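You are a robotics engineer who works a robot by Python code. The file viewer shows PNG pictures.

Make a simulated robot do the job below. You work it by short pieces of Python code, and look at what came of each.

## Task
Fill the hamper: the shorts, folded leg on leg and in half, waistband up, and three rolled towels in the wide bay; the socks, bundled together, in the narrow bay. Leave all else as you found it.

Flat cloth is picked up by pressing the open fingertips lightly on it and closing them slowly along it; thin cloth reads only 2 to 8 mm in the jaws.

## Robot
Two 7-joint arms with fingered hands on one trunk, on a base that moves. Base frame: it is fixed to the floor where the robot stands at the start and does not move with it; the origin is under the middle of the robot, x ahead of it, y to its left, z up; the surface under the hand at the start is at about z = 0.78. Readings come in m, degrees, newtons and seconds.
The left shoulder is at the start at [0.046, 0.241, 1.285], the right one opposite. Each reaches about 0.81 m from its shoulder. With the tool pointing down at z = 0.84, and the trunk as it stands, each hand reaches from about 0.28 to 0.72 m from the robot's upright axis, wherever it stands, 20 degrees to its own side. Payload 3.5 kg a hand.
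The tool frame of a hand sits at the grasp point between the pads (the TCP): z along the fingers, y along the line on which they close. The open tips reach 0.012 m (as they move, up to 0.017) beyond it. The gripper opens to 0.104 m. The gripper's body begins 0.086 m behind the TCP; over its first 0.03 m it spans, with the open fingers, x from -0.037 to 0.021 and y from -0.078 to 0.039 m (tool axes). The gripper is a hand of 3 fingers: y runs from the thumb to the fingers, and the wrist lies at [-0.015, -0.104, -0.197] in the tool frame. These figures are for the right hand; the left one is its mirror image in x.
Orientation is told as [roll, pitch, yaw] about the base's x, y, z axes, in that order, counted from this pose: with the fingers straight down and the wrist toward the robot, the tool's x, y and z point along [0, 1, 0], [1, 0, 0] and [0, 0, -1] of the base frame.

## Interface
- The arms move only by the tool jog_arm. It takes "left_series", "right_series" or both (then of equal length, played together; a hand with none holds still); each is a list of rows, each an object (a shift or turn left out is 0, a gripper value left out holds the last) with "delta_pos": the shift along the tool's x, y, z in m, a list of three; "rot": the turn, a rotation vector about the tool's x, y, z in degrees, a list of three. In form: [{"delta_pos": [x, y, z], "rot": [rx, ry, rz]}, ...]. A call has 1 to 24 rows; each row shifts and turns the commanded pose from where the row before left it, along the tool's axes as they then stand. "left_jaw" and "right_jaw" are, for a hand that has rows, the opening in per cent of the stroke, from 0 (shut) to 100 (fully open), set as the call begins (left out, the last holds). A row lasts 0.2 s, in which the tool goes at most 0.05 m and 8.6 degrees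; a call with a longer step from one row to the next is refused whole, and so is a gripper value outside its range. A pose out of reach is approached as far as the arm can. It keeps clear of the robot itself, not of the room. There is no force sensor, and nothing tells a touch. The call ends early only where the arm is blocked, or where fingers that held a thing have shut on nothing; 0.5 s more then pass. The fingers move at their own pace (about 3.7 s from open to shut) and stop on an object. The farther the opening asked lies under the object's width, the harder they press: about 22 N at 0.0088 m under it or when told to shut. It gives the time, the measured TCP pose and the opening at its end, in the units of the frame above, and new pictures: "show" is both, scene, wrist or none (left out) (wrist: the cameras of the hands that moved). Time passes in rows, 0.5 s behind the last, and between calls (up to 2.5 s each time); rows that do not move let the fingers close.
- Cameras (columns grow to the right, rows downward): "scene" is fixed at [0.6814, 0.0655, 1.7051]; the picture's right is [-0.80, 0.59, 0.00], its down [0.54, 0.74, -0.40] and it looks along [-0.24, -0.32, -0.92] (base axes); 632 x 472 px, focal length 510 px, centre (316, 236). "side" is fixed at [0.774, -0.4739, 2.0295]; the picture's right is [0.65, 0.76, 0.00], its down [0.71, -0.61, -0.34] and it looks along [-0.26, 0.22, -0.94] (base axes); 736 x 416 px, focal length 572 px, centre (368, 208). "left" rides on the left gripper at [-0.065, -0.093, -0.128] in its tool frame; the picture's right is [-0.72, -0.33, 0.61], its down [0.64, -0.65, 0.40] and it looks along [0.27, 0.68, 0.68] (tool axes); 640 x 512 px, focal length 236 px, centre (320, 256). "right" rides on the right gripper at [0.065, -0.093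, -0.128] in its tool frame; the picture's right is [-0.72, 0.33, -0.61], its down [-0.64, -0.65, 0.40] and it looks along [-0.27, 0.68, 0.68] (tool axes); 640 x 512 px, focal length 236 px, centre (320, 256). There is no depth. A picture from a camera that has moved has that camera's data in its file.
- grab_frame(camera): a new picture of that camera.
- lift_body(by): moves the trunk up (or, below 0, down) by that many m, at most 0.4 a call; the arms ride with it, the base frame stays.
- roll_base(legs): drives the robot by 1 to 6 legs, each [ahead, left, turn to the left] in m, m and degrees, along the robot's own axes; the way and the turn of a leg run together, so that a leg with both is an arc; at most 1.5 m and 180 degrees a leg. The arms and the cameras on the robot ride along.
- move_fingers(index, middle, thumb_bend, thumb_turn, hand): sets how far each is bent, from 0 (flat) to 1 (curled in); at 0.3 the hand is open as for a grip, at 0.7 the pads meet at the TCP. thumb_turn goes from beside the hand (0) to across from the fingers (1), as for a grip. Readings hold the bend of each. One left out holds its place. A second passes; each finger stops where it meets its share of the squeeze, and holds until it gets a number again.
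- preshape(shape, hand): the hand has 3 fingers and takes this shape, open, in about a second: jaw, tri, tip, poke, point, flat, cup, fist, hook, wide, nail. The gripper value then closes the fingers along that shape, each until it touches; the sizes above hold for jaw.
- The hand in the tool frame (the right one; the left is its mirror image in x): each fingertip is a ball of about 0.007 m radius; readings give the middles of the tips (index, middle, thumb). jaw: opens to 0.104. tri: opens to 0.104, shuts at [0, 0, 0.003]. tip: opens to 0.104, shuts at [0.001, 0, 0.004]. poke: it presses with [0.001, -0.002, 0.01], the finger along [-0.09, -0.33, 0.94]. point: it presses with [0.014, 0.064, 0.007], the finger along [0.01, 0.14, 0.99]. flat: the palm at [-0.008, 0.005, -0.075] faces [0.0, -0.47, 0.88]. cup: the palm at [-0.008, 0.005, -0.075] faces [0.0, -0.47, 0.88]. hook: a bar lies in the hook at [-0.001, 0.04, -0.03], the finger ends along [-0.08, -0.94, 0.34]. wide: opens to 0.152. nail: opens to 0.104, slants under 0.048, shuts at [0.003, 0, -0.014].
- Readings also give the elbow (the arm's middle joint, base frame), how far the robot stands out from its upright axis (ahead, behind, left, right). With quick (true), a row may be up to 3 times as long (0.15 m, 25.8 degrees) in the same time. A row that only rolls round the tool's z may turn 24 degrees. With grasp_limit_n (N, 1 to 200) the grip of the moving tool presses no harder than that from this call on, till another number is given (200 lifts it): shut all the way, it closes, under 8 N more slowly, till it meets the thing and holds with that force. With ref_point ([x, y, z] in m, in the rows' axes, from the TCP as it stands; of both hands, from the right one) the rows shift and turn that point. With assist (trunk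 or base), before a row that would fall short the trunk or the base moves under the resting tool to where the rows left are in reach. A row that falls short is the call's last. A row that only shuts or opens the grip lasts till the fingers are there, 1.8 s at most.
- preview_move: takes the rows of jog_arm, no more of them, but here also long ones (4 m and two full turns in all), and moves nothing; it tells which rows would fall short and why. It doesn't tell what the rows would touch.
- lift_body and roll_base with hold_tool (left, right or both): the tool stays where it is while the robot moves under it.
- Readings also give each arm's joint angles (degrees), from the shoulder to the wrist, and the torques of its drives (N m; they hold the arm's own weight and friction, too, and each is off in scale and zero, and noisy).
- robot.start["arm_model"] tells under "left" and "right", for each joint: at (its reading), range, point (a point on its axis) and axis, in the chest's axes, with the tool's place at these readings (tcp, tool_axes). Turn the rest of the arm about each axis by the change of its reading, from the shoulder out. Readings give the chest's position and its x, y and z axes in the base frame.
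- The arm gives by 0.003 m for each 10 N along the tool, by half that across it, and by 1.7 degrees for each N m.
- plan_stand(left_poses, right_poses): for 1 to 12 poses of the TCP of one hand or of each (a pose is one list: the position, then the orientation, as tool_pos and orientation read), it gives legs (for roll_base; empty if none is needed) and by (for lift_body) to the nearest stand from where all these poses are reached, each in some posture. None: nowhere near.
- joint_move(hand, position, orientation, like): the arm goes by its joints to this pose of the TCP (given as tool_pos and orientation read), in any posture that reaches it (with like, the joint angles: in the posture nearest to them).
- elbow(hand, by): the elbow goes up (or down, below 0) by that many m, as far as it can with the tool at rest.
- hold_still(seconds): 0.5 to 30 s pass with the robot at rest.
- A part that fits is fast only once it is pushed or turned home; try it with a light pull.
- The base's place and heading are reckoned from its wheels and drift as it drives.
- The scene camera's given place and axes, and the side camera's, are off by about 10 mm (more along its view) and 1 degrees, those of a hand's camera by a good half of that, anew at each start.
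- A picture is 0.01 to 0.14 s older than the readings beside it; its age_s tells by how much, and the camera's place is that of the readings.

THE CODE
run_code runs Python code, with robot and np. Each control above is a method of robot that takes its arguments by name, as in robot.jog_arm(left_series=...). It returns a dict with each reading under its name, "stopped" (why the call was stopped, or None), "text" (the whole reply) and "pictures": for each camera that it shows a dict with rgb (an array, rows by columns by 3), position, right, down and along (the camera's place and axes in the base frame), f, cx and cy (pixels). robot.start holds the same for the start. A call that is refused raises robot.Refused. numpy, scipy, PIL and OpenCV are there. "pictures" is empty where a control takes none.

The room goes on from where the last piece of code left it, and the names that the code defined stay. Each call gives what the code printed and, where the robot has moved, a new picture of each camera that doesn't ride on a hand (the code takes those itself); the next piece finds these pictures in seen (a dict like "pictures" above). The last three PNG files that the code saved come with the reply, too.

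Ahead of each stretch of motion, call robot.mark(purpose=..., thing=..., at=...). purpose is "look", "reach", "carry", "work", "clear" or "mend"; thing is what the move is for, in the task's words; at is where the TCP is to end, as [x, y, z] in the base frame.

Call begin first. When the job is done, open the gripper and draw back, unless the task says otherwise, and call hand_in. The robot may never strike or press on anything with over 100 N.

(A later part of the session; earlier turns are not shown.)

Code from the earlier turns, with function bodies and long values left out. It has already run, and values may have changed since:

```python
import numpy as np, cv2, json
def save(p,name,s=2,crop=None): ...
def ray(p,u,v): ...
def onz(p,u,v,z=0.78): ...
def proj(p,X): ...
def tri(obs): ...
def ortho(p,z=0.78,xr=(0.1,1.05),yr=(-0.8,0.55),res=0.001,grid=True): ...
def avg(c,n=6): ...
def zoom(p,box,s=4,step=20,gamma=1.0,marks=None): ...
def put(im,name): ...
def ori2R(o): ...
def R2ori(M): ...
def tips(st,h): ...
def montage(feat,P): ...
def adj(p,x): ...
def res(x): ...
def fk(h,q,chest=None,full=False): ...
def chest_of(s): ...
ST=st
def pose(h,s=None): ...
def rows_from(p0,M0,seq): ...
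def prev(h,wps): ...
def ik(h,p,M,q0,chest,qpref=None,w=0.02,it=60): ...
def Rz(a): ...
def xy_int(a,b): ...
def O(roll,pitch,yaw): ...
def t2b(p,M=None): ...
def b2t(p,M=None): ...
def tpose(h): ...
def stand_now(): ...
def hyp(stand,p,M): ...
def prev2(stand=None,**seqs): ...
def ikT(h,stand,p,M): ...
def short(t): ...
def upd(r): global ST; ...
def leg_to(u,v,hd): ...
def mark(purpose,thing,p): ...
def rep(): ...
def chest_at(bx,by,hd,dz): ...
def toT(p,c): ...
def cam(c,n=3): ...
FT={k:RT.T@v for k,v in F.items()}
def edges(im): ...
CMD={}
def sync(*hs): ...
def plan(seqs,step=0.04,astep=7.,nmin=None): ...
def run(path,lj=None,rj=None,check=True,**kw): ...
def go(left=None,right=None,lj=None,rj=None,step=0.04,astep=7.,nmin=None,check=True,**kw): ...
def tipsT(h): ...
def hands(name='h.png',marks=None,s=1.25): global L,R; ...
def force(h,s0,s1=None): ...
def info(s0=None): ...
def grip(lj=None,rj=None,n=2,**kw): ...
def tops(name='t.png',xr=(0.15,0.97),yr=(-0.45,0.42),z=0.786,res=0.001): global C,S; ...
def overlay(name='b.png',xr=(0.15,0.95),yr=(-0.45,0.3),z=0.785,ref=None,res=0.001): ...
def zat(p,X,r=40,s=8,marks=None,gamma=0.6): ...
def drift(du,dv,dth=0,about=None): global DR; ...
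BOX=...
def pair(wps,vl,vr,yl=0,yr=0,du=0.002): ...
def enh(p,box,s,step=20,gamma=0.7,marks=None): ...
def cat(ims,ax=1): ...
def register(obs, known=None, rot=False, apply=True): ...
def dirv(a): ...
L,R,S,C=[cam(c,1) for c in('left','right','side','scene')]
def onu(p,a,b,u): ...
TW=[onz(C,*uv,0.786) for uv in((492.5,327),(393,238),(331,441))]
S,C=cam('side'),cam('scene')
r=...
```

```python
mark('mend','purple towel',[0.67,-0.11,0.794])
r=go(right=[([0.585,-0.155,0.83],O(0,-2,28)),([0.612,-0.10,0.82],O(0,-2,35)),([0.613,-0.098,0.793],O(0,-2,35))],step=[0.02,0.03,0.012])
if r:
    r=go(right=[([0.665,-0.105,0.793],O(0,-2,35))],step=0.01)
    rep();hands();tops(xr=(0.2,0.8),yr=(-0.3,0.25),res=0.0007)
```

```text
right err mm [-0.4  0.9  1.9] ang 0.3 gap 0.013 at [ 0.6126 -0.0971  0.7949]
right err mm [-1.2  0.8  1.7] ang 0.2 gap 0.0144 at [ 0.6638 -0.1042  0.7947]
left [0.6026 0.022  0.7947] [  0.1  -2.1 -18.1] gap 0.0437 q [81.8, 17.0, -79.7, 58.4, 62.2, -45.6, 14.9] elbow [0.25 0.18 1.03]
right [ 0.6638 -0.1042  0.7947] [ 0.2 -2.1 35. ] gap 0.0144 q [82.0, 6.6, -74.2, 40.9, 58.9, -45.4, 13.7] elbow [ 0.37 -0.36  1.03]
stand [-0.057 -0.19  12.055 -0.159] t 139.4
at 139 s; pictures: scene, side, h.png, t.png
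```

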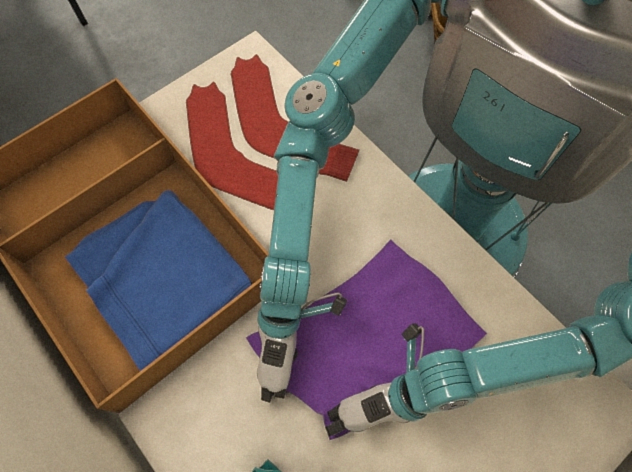

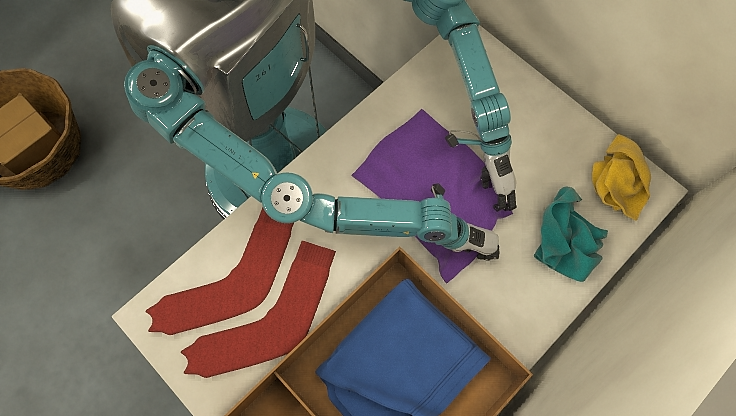

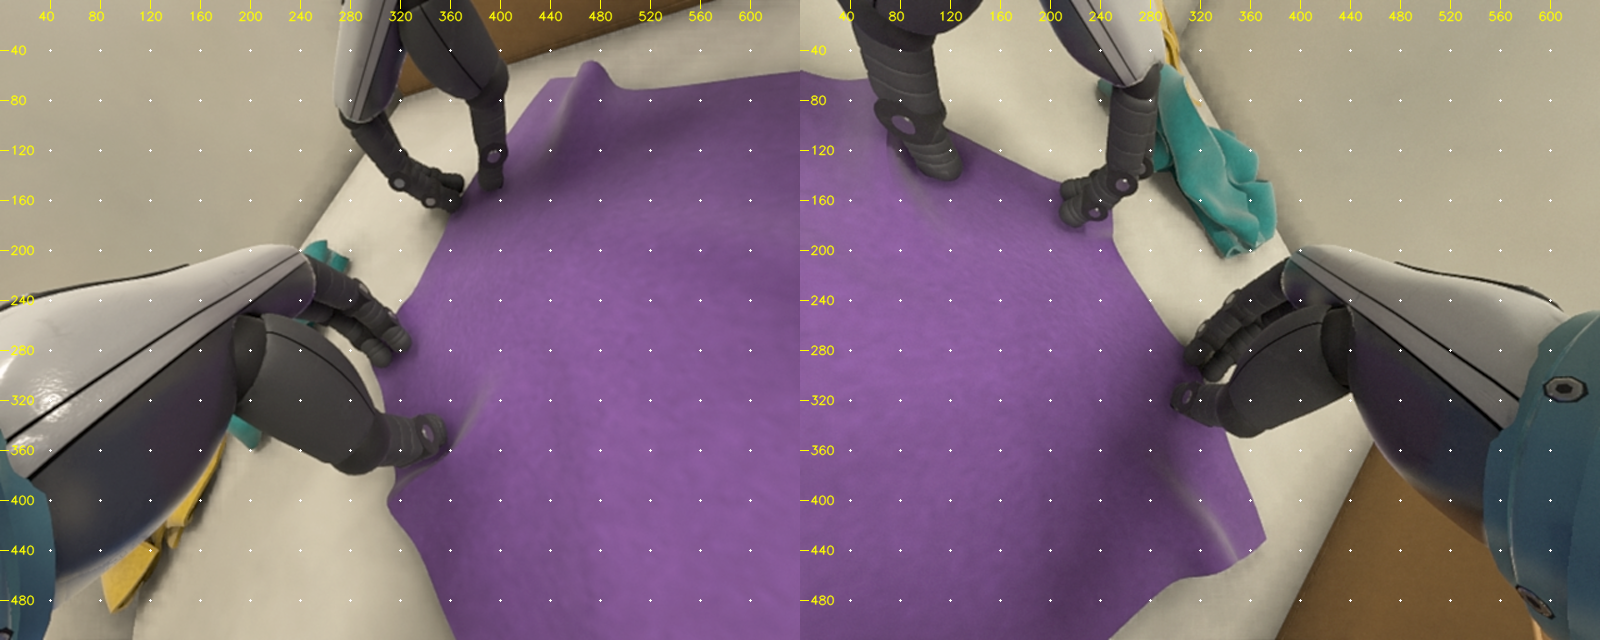

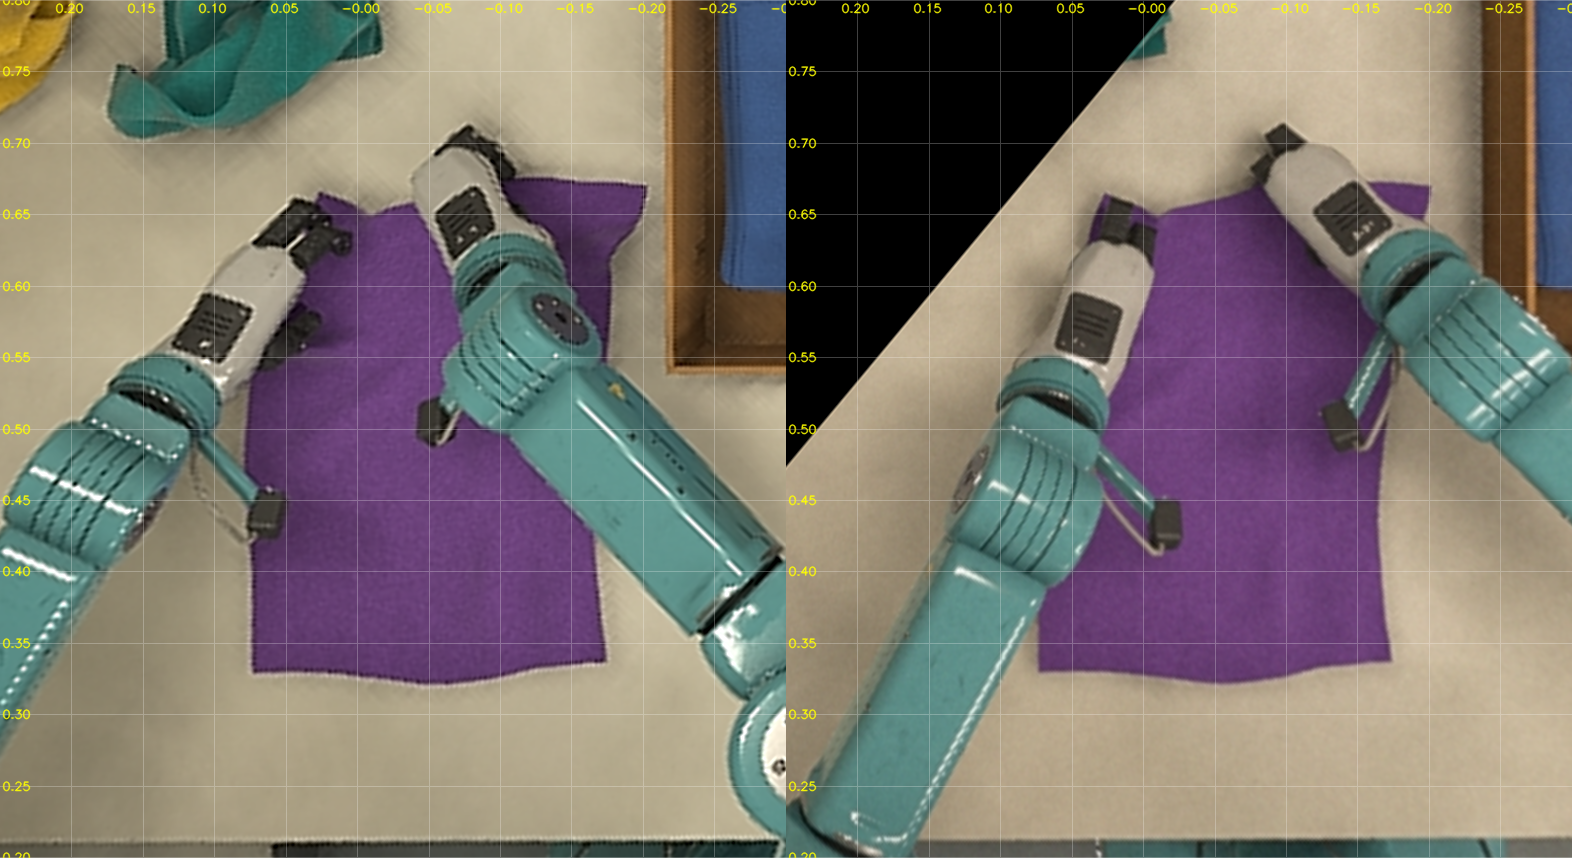

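```python
for B in [stand_now(),(-0.057,-0.19,12,-0.08),(-0.02,-0.16,10,-0.08),(0.01,-0.16,10,-0.04),(0.01,-0.12,5,-0.04),(0.01,-0.12,5,0.02)]:
    w=[(0.40,0.86,0),(0.365,0.794,0),(0.37,0.80,-15),(0.37,0.815,30),(0.375,0.815,50),(0.38,0.81,65),(0.385,0.81,80),(0.385,0.81,90)]
    Ls=[([u,0.043,z],O(0,p,0)) for u,z,p in w];Rs=[([u+.005,-0.143,z],O(0,p,0)) for u,z,p in w]
    print(np.round(B,2),short(prev2(B,left=Ls,right=Rs)))
```

```text
[-0.06 -0.19 12.06 -0.16] left hand would fall short: row 7, 8 (row 7: the arm is stretched; short by 0.002 m and 6.0 degrees; the last pose is in reach with the trunk moved by -0.15 m; with assist the robot looks for a place from which | right hand would fall short: row 8 (row 8: the arm is stretched; short by 0.001 m and 6.0 degrees; the last pose is in reach with the trunk moved by -0.1 m; with assist the robot looks for a place from which th
[-0.06 -0.19 12.   -0.08] left hand would fall short: row 7, 8 (row 7: the arm is stretched; short by 0.004 m and 13.0 degrees; the last pose is in reach with the trunk moved by -0.2 m; with assist the robot looks for a place from which | right hand would fall short: row 7, 8 (row 7: the arm is stretched; short by 0.002 m and 5.0 degrees; the last pose is in reach with the trunk moved by -0.15 m; with assist the robot looks for a place from whic
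[-0.02 -0.16 10.   -0.08] left hand would fall short: row 8 (row 8: the arm is stretched; short by 0.003 m and 11.0 degrees; the last pose is in reach with the trunk moved by -0.15 m; with assist the robot looks for a place from which t | right hand would fall short: row 8 (row 8: the arm is stretched; short by 0.001 m and 5.0 degrees; the last pose is in reach with the trunk moved by -0.1 m; with assist the robot looks for a place from which th
[ 0.01 -0.16 10.   -0.04] left hand would fall short: row 8 (row 8: the arm is stretched; short by 0.001 m and 9.0 degrees; the last pose is in reach with the trunk moved by -0.1 m; with assist the robot looks for a place from which the | right hand would fall short: row 8 (row 8: the arm is stretched; short by 0.0 m and 4.0 degrees; the last pose is in reach with the trunk moved by -0.1 m; with assist the robot looks for a place from which the 
[ 0.01 -0.12  5.   -0.04] left hand would fall short: row 8 (row 8: the arm is stretched; short by 0.001 m and 5.0 degrees; the last pose is in reach with the trunk moved by -0.1 m; with assist the robot looks for a place from which the | right hand would fall short: row 8 (row 8: the arm is stretched; short by 0.002 m and 5.0 degrees; the last pose is in reach with the trunk moved by -0.1 m; with assist the robot looks for a place from which th
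[ 0.01 -0.12  5.    0.02] left hand would fall short: row 7, 8 (row 7: the arm is stretched; short by 0.003 m and 4.0 degrees; the last pose is in reach with the trunk moved by -0.15 m; with assist the robot looks for a place from which | right hand would fall short: row 7, 8 (row 7: the arm is stretched; short by 0.002 m and 5.0 degrees; the last pose is in reach with the trunk moved by -0.15 m; with assist the robot looks for a place from whic
at 139 s; pictures: scene, side
```

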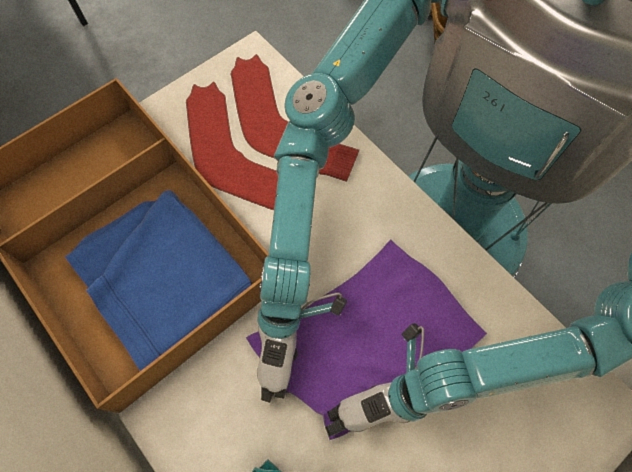

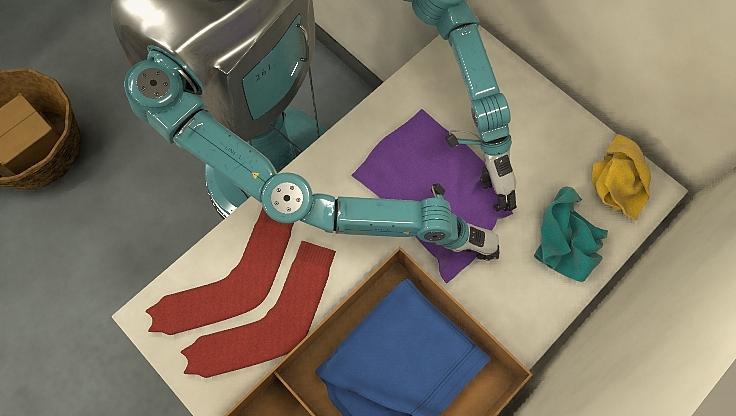

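```python
def both(w,vl,vr,dr=0.0,yaw=0):
    return dict(left=[([u,vl,z],O(0,p,yaw)) for u,z,p in w],right=[([u+dr,vr,z],O(0,p,yaw)) for u,z,p in w])
mark('reach','purple towel',[0.371,-0.143,0.794])
r=go(left=[([0.595,0.025,0.825],O(0,-2,-16)),([0.42,0.043,0.835],O(0,-2,-3)),([0.366,0.043,0.815],O(0,-2,0))],
     right=[([0.655,-0.112,0.825],O(0,-2,32)),([0.43,-0.143,0.835],O(0,-2,6)),([0.372,-0.143,0.815],O(0,-2,0))],lj=40,rj=40,step=[0.02,0.045,0.03])
rep();print(ST['stands out'])
hands(marks=[[*t[:2],0.786] for h in CMD for t in tipsT(h)])
```

```text
left err mm [-0.1  0.4  0.2] ang 0.1 gap 0.0422 at [0.3659 0.0434 0.8152]
right err mm [-0.4  0.2  0.7] ang 0.1 gap 0.0428 at [ 0.3716 -0.1428  0.8157]
left [0.3659 0.0434 0.8152] [ 0.  -1.9 -0. ] gap 0.0422 q [72.9, 49.6, -83.9, 131.2, 28.7, -76.8, 72.9] elbow [0.13 0.31 1.02]
right [ 0.3716 -0.1428  0.8157] [ 0.1 -2.  -0. ] gap 0.0428 q [70.6, 18.2, -86.1, 123.4, 23.0, -112.9, 101.9] elbow [ 0.35 -0.42  0.97]
stand [-0.057 -0.19  12.055 -0.16 ] t 142.2
[0.53, 0.24, 0.52, 0.37]
at 142 s; pictures: scene, side, h.png
```

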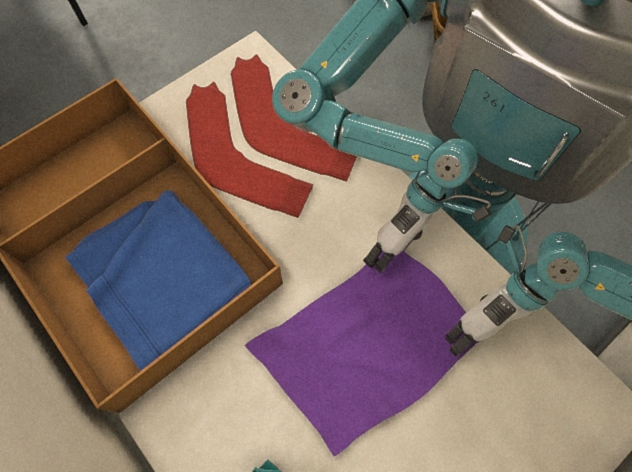

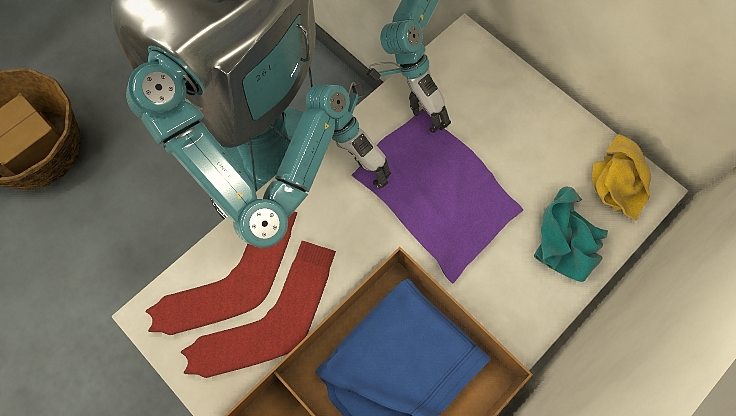

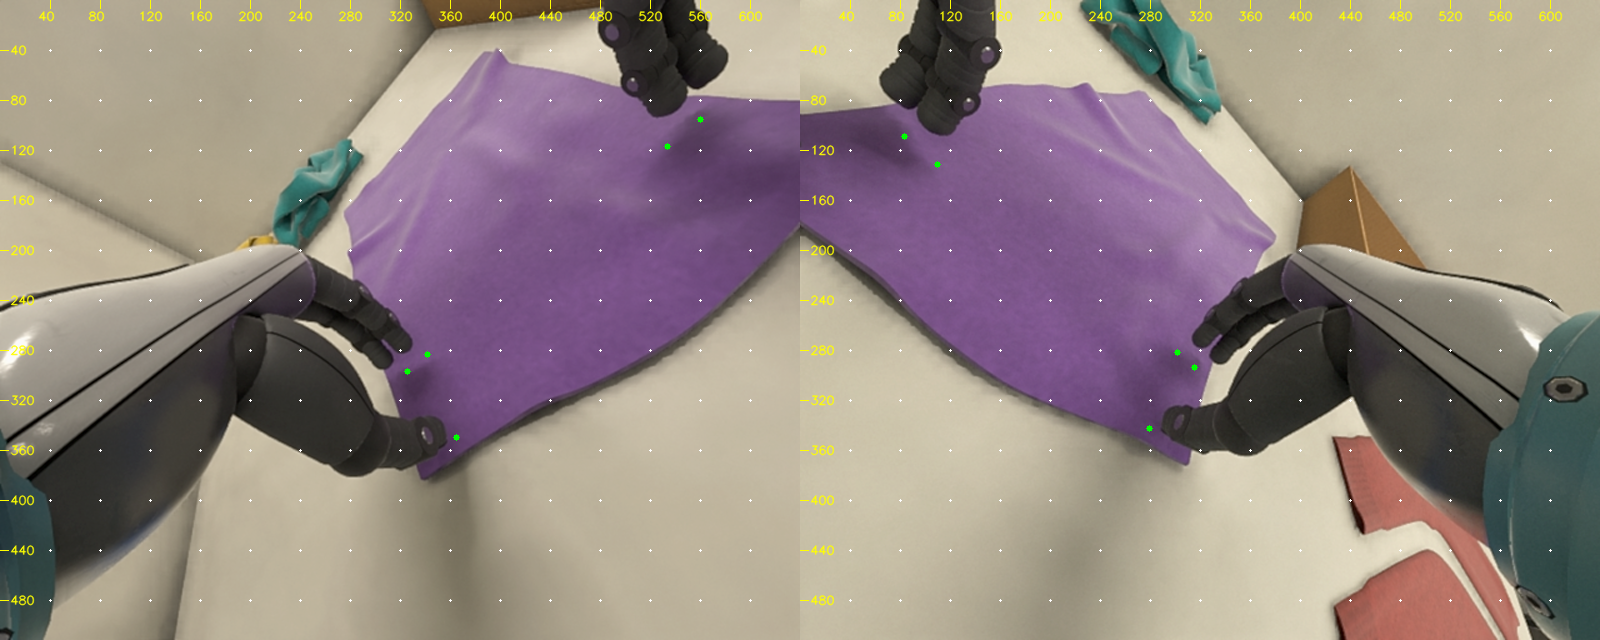

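```python
upd(robot.elbow(hand='left',by=-0.07));sync('left');rep()
sF=ST
mark('work','purple towel',[0.371,-0.143,0.794])
r=go(**both([(0.365,0.792,-2)],0.043,-0.143,0.005),step=0.012);info(sF)
grip(0,0);info(sF);rep();hands()
```

```text
left [0.3661 0.0441 0.8151] [ 0. -2. -0.] gap 0.0422 q [52.9, 45.5, -61.5, 131.1, 25.5, -83.4, 59.4] elbow [0.1  0.29 0.96]
right [ 0.3717 -0.1427  0.8159] [-0.  -1.9  0.1] gap 0.0428 q [70.6, 18.2, -86.1, 123.3, 23.1, -112.8, 101.8] elbow [ 0.35 -0.42  0.97]
stand [-0.057 -0.19  12.055 -0.16 ] t 143.3
left err mm [ 0.2 -0.2  2.9] ang 0.0 gap 0.0422 at [0.3652 0.0428 0.7949]
right err mm [-0.5  0.9  2.6] ang 0.1 gap 0.043 at [ 0.3695 -0.1421  0.7946]
left tips [[-0.0067, 0.0277, 0.0038], [0.0118, 0.0279, 0.0039], [0.0001, -0.0287, 0.0026]] bend [0.54, 0.54, 0.53, 1.0] tipz [0.7851 0.785  0.7843] F [0.4 0.8 3.8]
right tips [[0.0059, 0.0284, 0.0041], [-0.0111, 0.0277, 0.0043], [-0.0004, -0.0298, 0.0036]] bend [0.54, 0.54, 0.53, 1.0] tipz [0.7845 0.7842 0.783 ] F [ 0.1 -0.1  4. ]
gaps 0.0 0.0 dt 3.4 z 0.7953 0.7952
left tips [[-0.0058, 0.002, 0.0043], [0.0104, 0.0004, 0.0041], [-0.0009, -0.0143, 0.0031]] bend [0.7, 0.72, 0.66, 1.0] tipz [0.7841 0.7842 0.7846] F [ 1.7 -0.3  4.3]
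right tips [[0.0071, 0.0036, 0.0049], [-0.011, 0.0036, 0.0031], [0.0005, -0.0116, 0.0024]] bend [0.69, 0.71, 0.68, 1.0] tipz [0.7835 0.7852 0.7854] F [-1.   0.3  7.1]
left [0.3661 0.0419 0.7953] [-0.1 -2.3 -0. ] gap 0.0 q [50.6, 45.2, -62.9, 129.2, 22.1, -80.5, 59.7] elbow [0.1  0.29 0.95]
right [ 0.3696 -0.142   0.7952] [ 0.2 -2.1 -0. ] gap 0.0 q [68.5, 18.4, -88.1, 121.6, 20.0, -110.4, 102.3] elbow [ 0.34 -0.42  0.96]
stand [-0.057 -0.19  12.055 -0.16 ] t 147.5
at 148 s; pictures: scene, side, h.png
```

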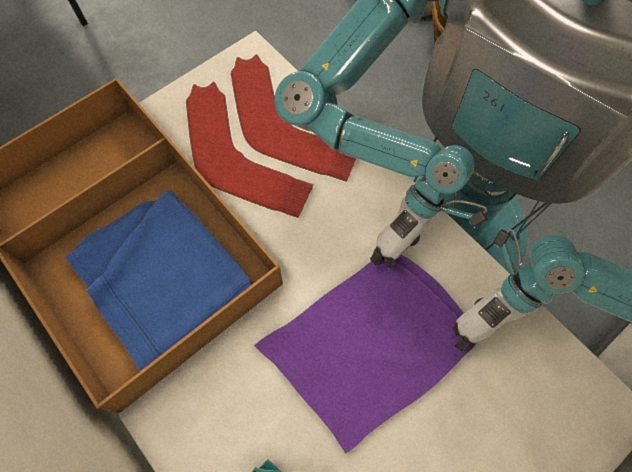

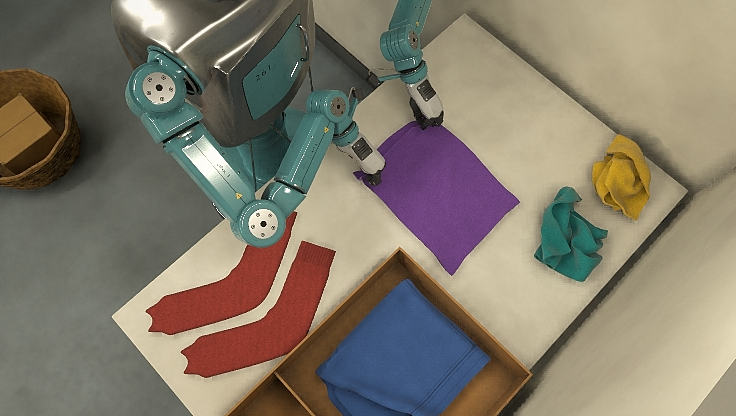

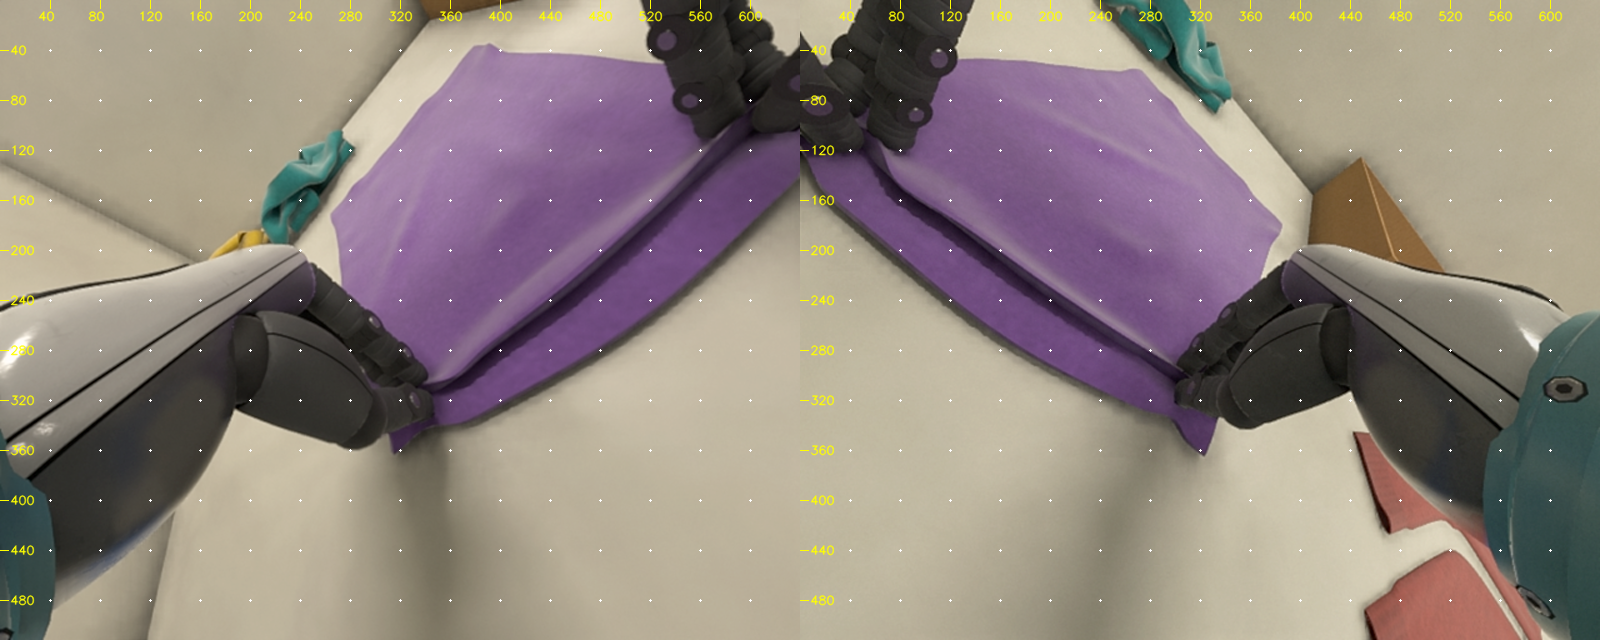

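```python
mark('work','purple towel',[0.39,-0.146,0.82])
r=go(**both([(0.366,0.812,10),(0.375,0.828,35),(0.385,0.826,60)],0.046,-0.146,0.004),step=0.012,astep=7)
rep();print(ST['stands out']);hands();S,C=cam('side'),cam('scene')
put(cat([enh(S,(330,90,480,220),6),enh(C,(350,220,510,380),5)]),'a.png')
```

```text
left err mm [-0.4 -0.2 -0. ] ang 0.2 gap 0.0 at [0.3846 0.0458 0.826 ]
right err mm [-0.9  0.8  0.6] ang 0.4 gap 0.0 at [ 0.3881 -0.1452  0.8266]
left [0.3846 0.0458 0.826 ] [ 0.3 60.1  0.4] gap 0.0 q [83.0, 16.5, -76.8, 60.6, 82.8, -107.7, 32.2] elbow [0.25 0.18 1.03]
right [ 0.3881 -0.1452  0.8266] [ 0.7 59.8  0.5] gap 0.0 q [77.7, 15.4, -71.9, 73.2, 86.0, -102.3, 68.3] elbow [ 0.37 -0.4   1.01]
stand [-0.057 -0.19  12.055 -0.159] t 150.4
[0.66, 0.24, 0.37, 0.37]
at 151 s; pictures: scene, side, h.png, a.png
```

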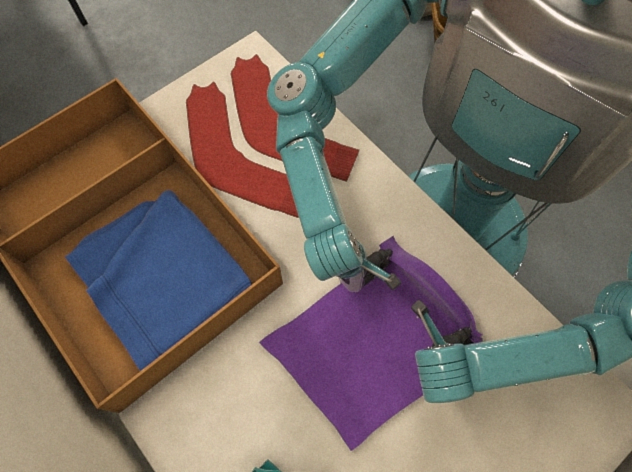

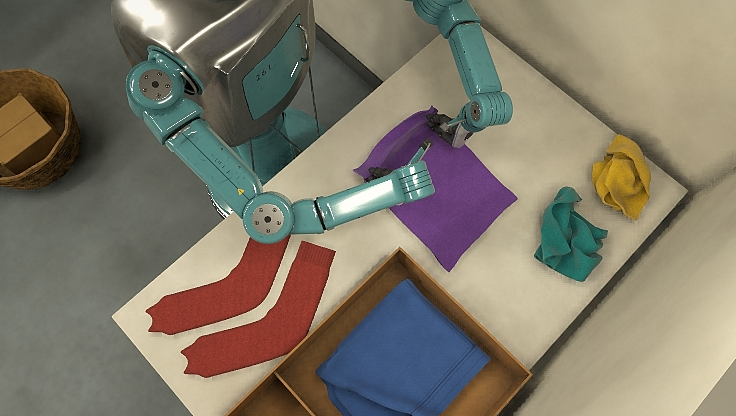

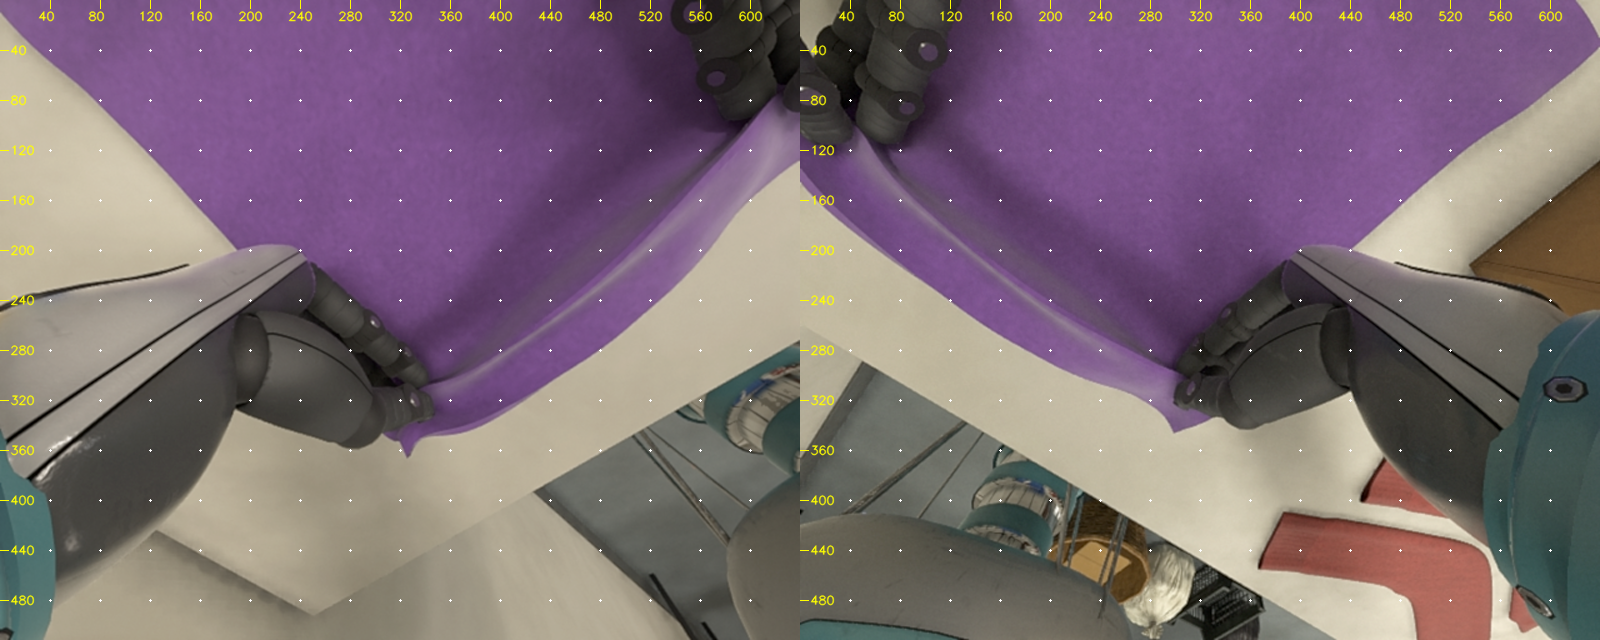

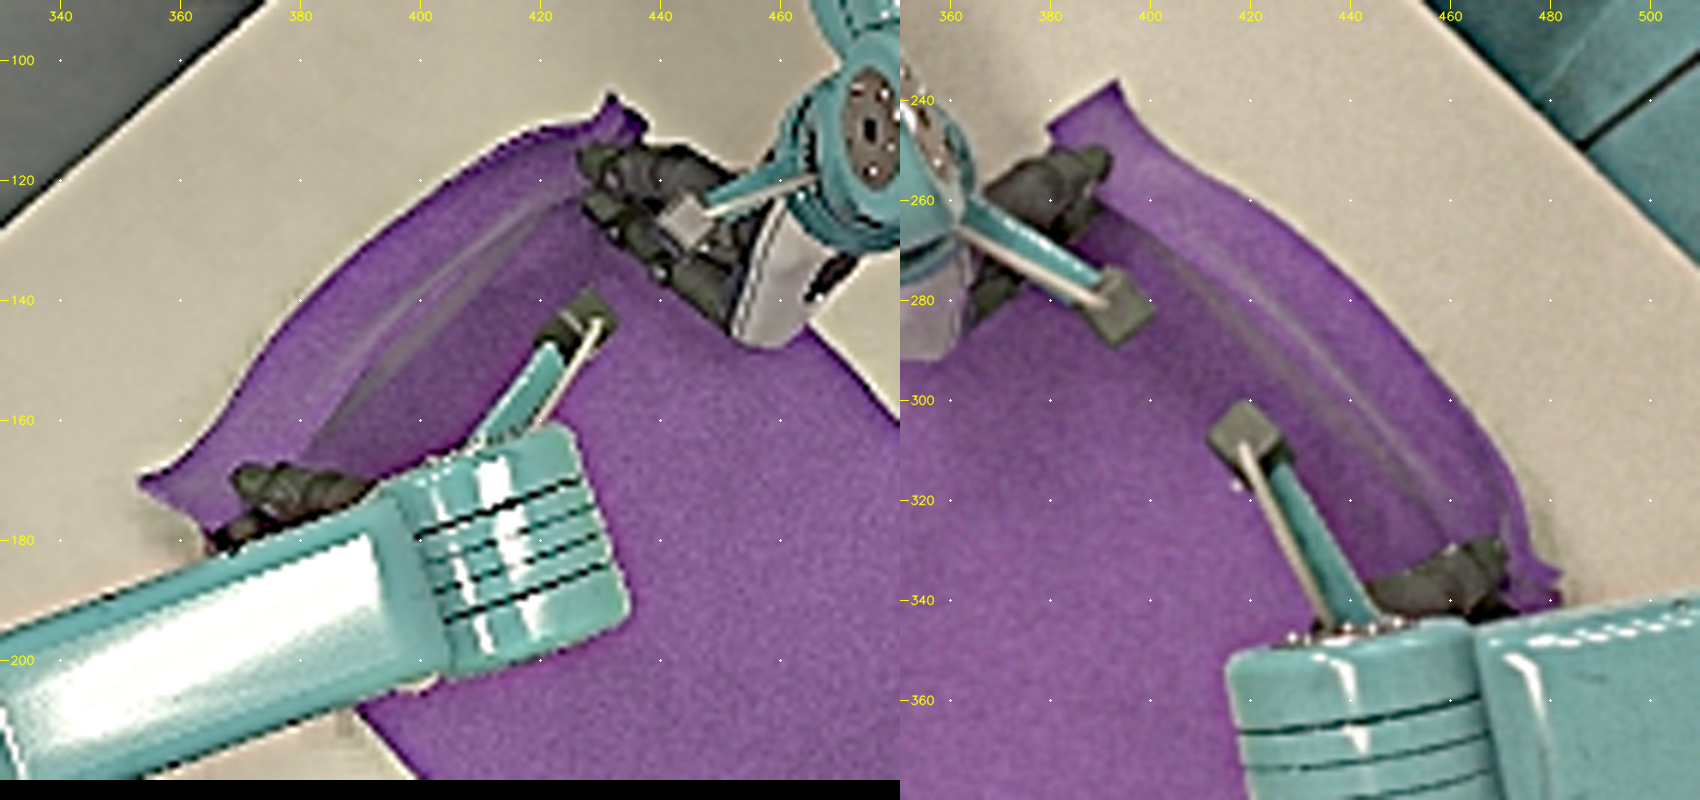

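```python
r=go(**both([(0.415,0.828,50),(0.438,0.813,36)],0.046,-0.146,0.004),step=0.012,astep=7)
rep();hands();S,C=cam('side'),cam('scene')
put(cat([enh(S,(350,100,500,230),6),enh(C,(330,240,490,400),5)]),'a.png')
```

```text
left err mm [ 0.3 -0.7  0.1] ang 0.4 gap 0.0 at [0.4383 0.0453 0.8131]
right err mm [-1.   0.5  0.8] ang 0.4 gap 0.0 at [ 0.441  -0.1455  0.8138]
left [0.4383 0.0453 0.8131] [-0.4 35.9 -0. ] gap 0.0 q [81.9, 23.4, -75.0, 75.9, 70.5, -91.1, 37.9] elbow [0.23 0.21 1.03]
right [ 0.441  -0.1455  0.8138] [ 0.2 35.7 -0.1] gap 0.0 q [80.3, 19.0, -75.9, 84.6, 68.1, -94.1, 74.4] elbow [ 0.37 -0.42  1.02]
stand [-0.057 -0.19  12.055 -0.159] t 152.1
at 152 s; pictures: scene, side, h.png, a.png
```

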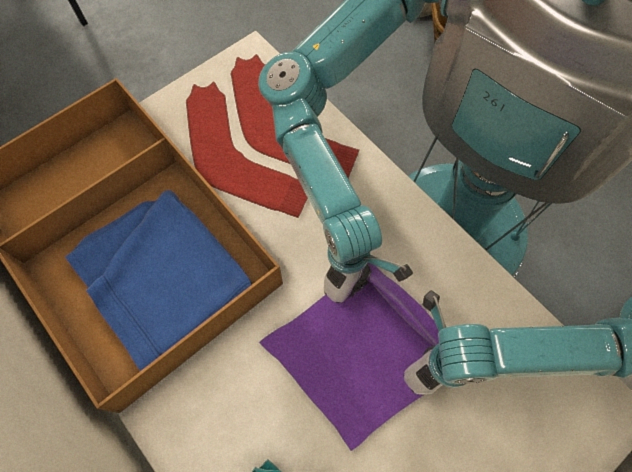

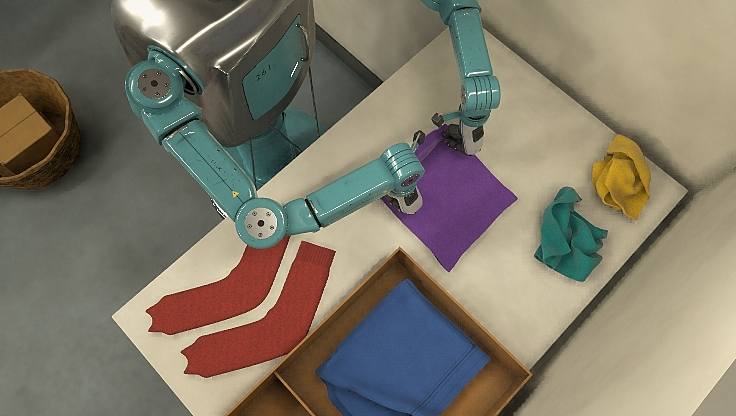

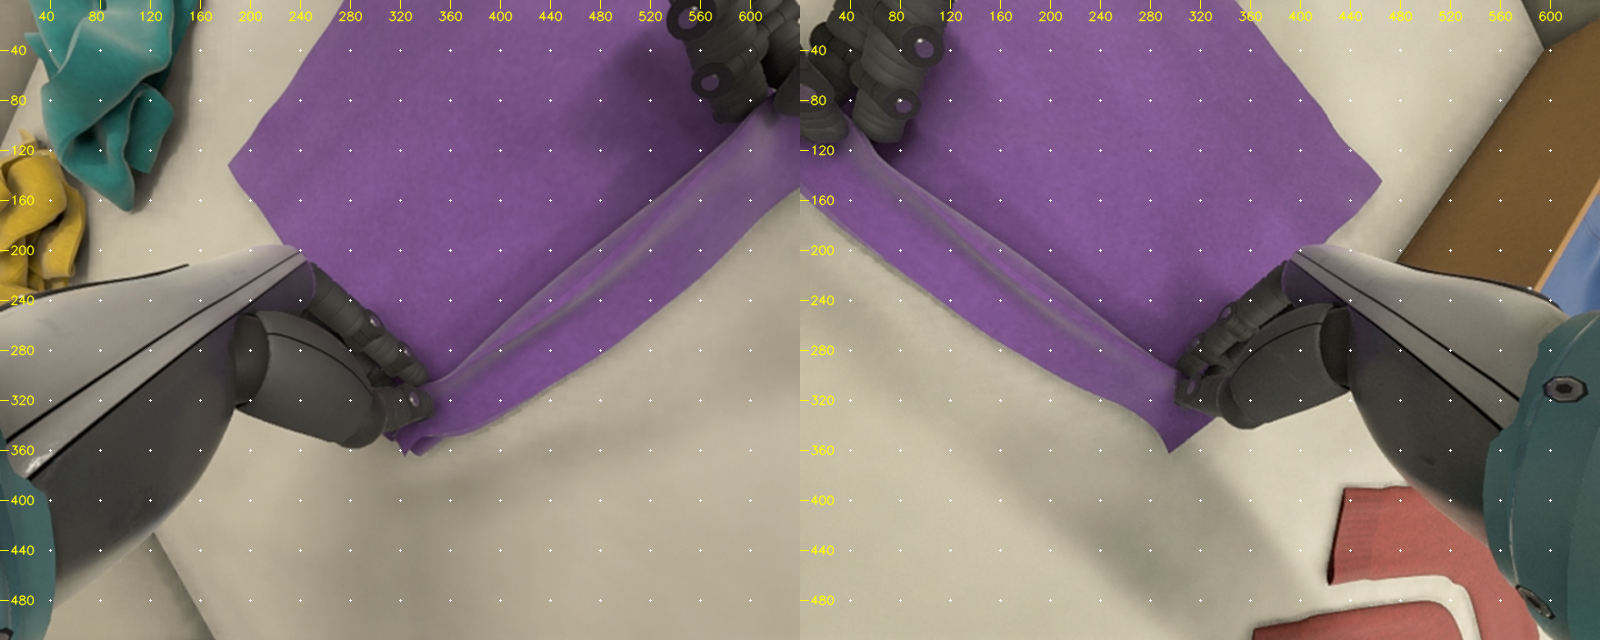

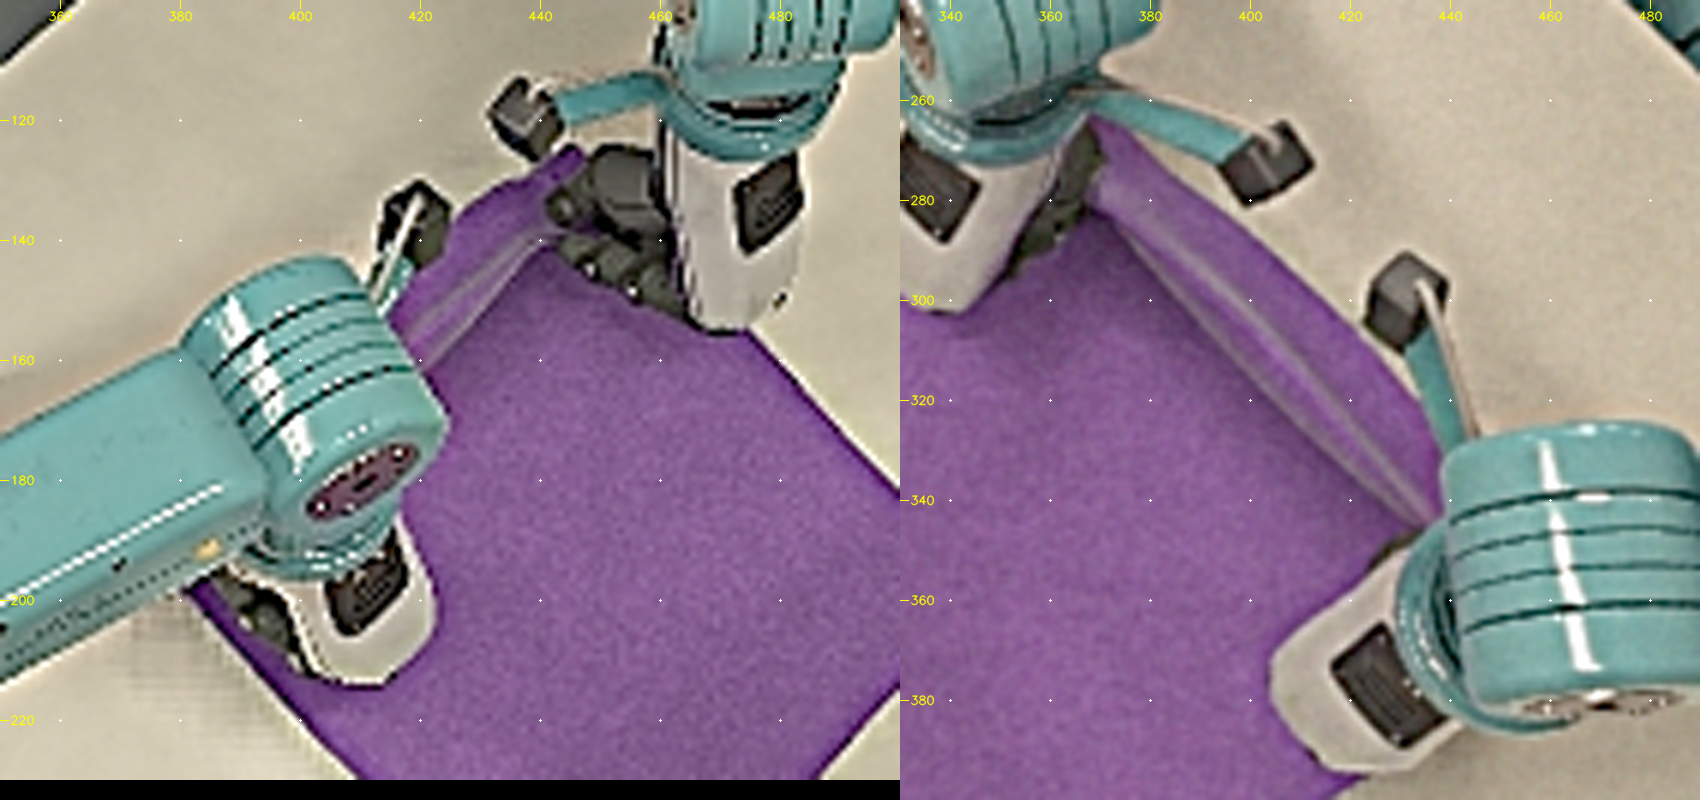

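```python
rep()
```

```text
left [0.4383 0.0453 0.8131] [-0.4 35.9 -0. ] gap 0.0 q [81.9, 23.4, -75.0, 75.9, 70.5, -91.1, 37.9] elbow [0.23 0.21 1.03]
right [ 0.441  -0.1455  0.8138] [ 0.2 35.7 -0.1] gap 0.0 q [80.3, 19.0, -75.9, 84.6, 68.1, -94.1, 74.4] elbow [ 0.37 -0.42  1.02]
stand [-0.057 -0.19  12.055 -0.159] t 152.1
at 152 s; pictures: none, as the robot has not moved
```

```python
hands('h.png');tops('t.png')
put(cat([zoom(S,(0,0,736,416),1.4,40),zoom(C,(0,0,632,472),1.3,40)]),'a.png')
info()
```

```text
left tips [[-0.0058, 0.0033, 0.0043], [0.0113, -0.0017, 0.0029], [0.0002, -0.0131, 0.0043]] bend [0.7, 0.72, 0.67, 1.0] tipz [0.8007 0.8047 0.8103] F 
right tips [[0.0078, 0.004, 0.004], [-0.0118, 0.0022, 0.0042], [-0.0004, -0.0106, 0.0031]] bend [0.7, 0.71, 0.68, 1.0] tipz [0.8012 0.8021 0.8105] F
at 152 s; pictures: h.png, t.png, a.png
```

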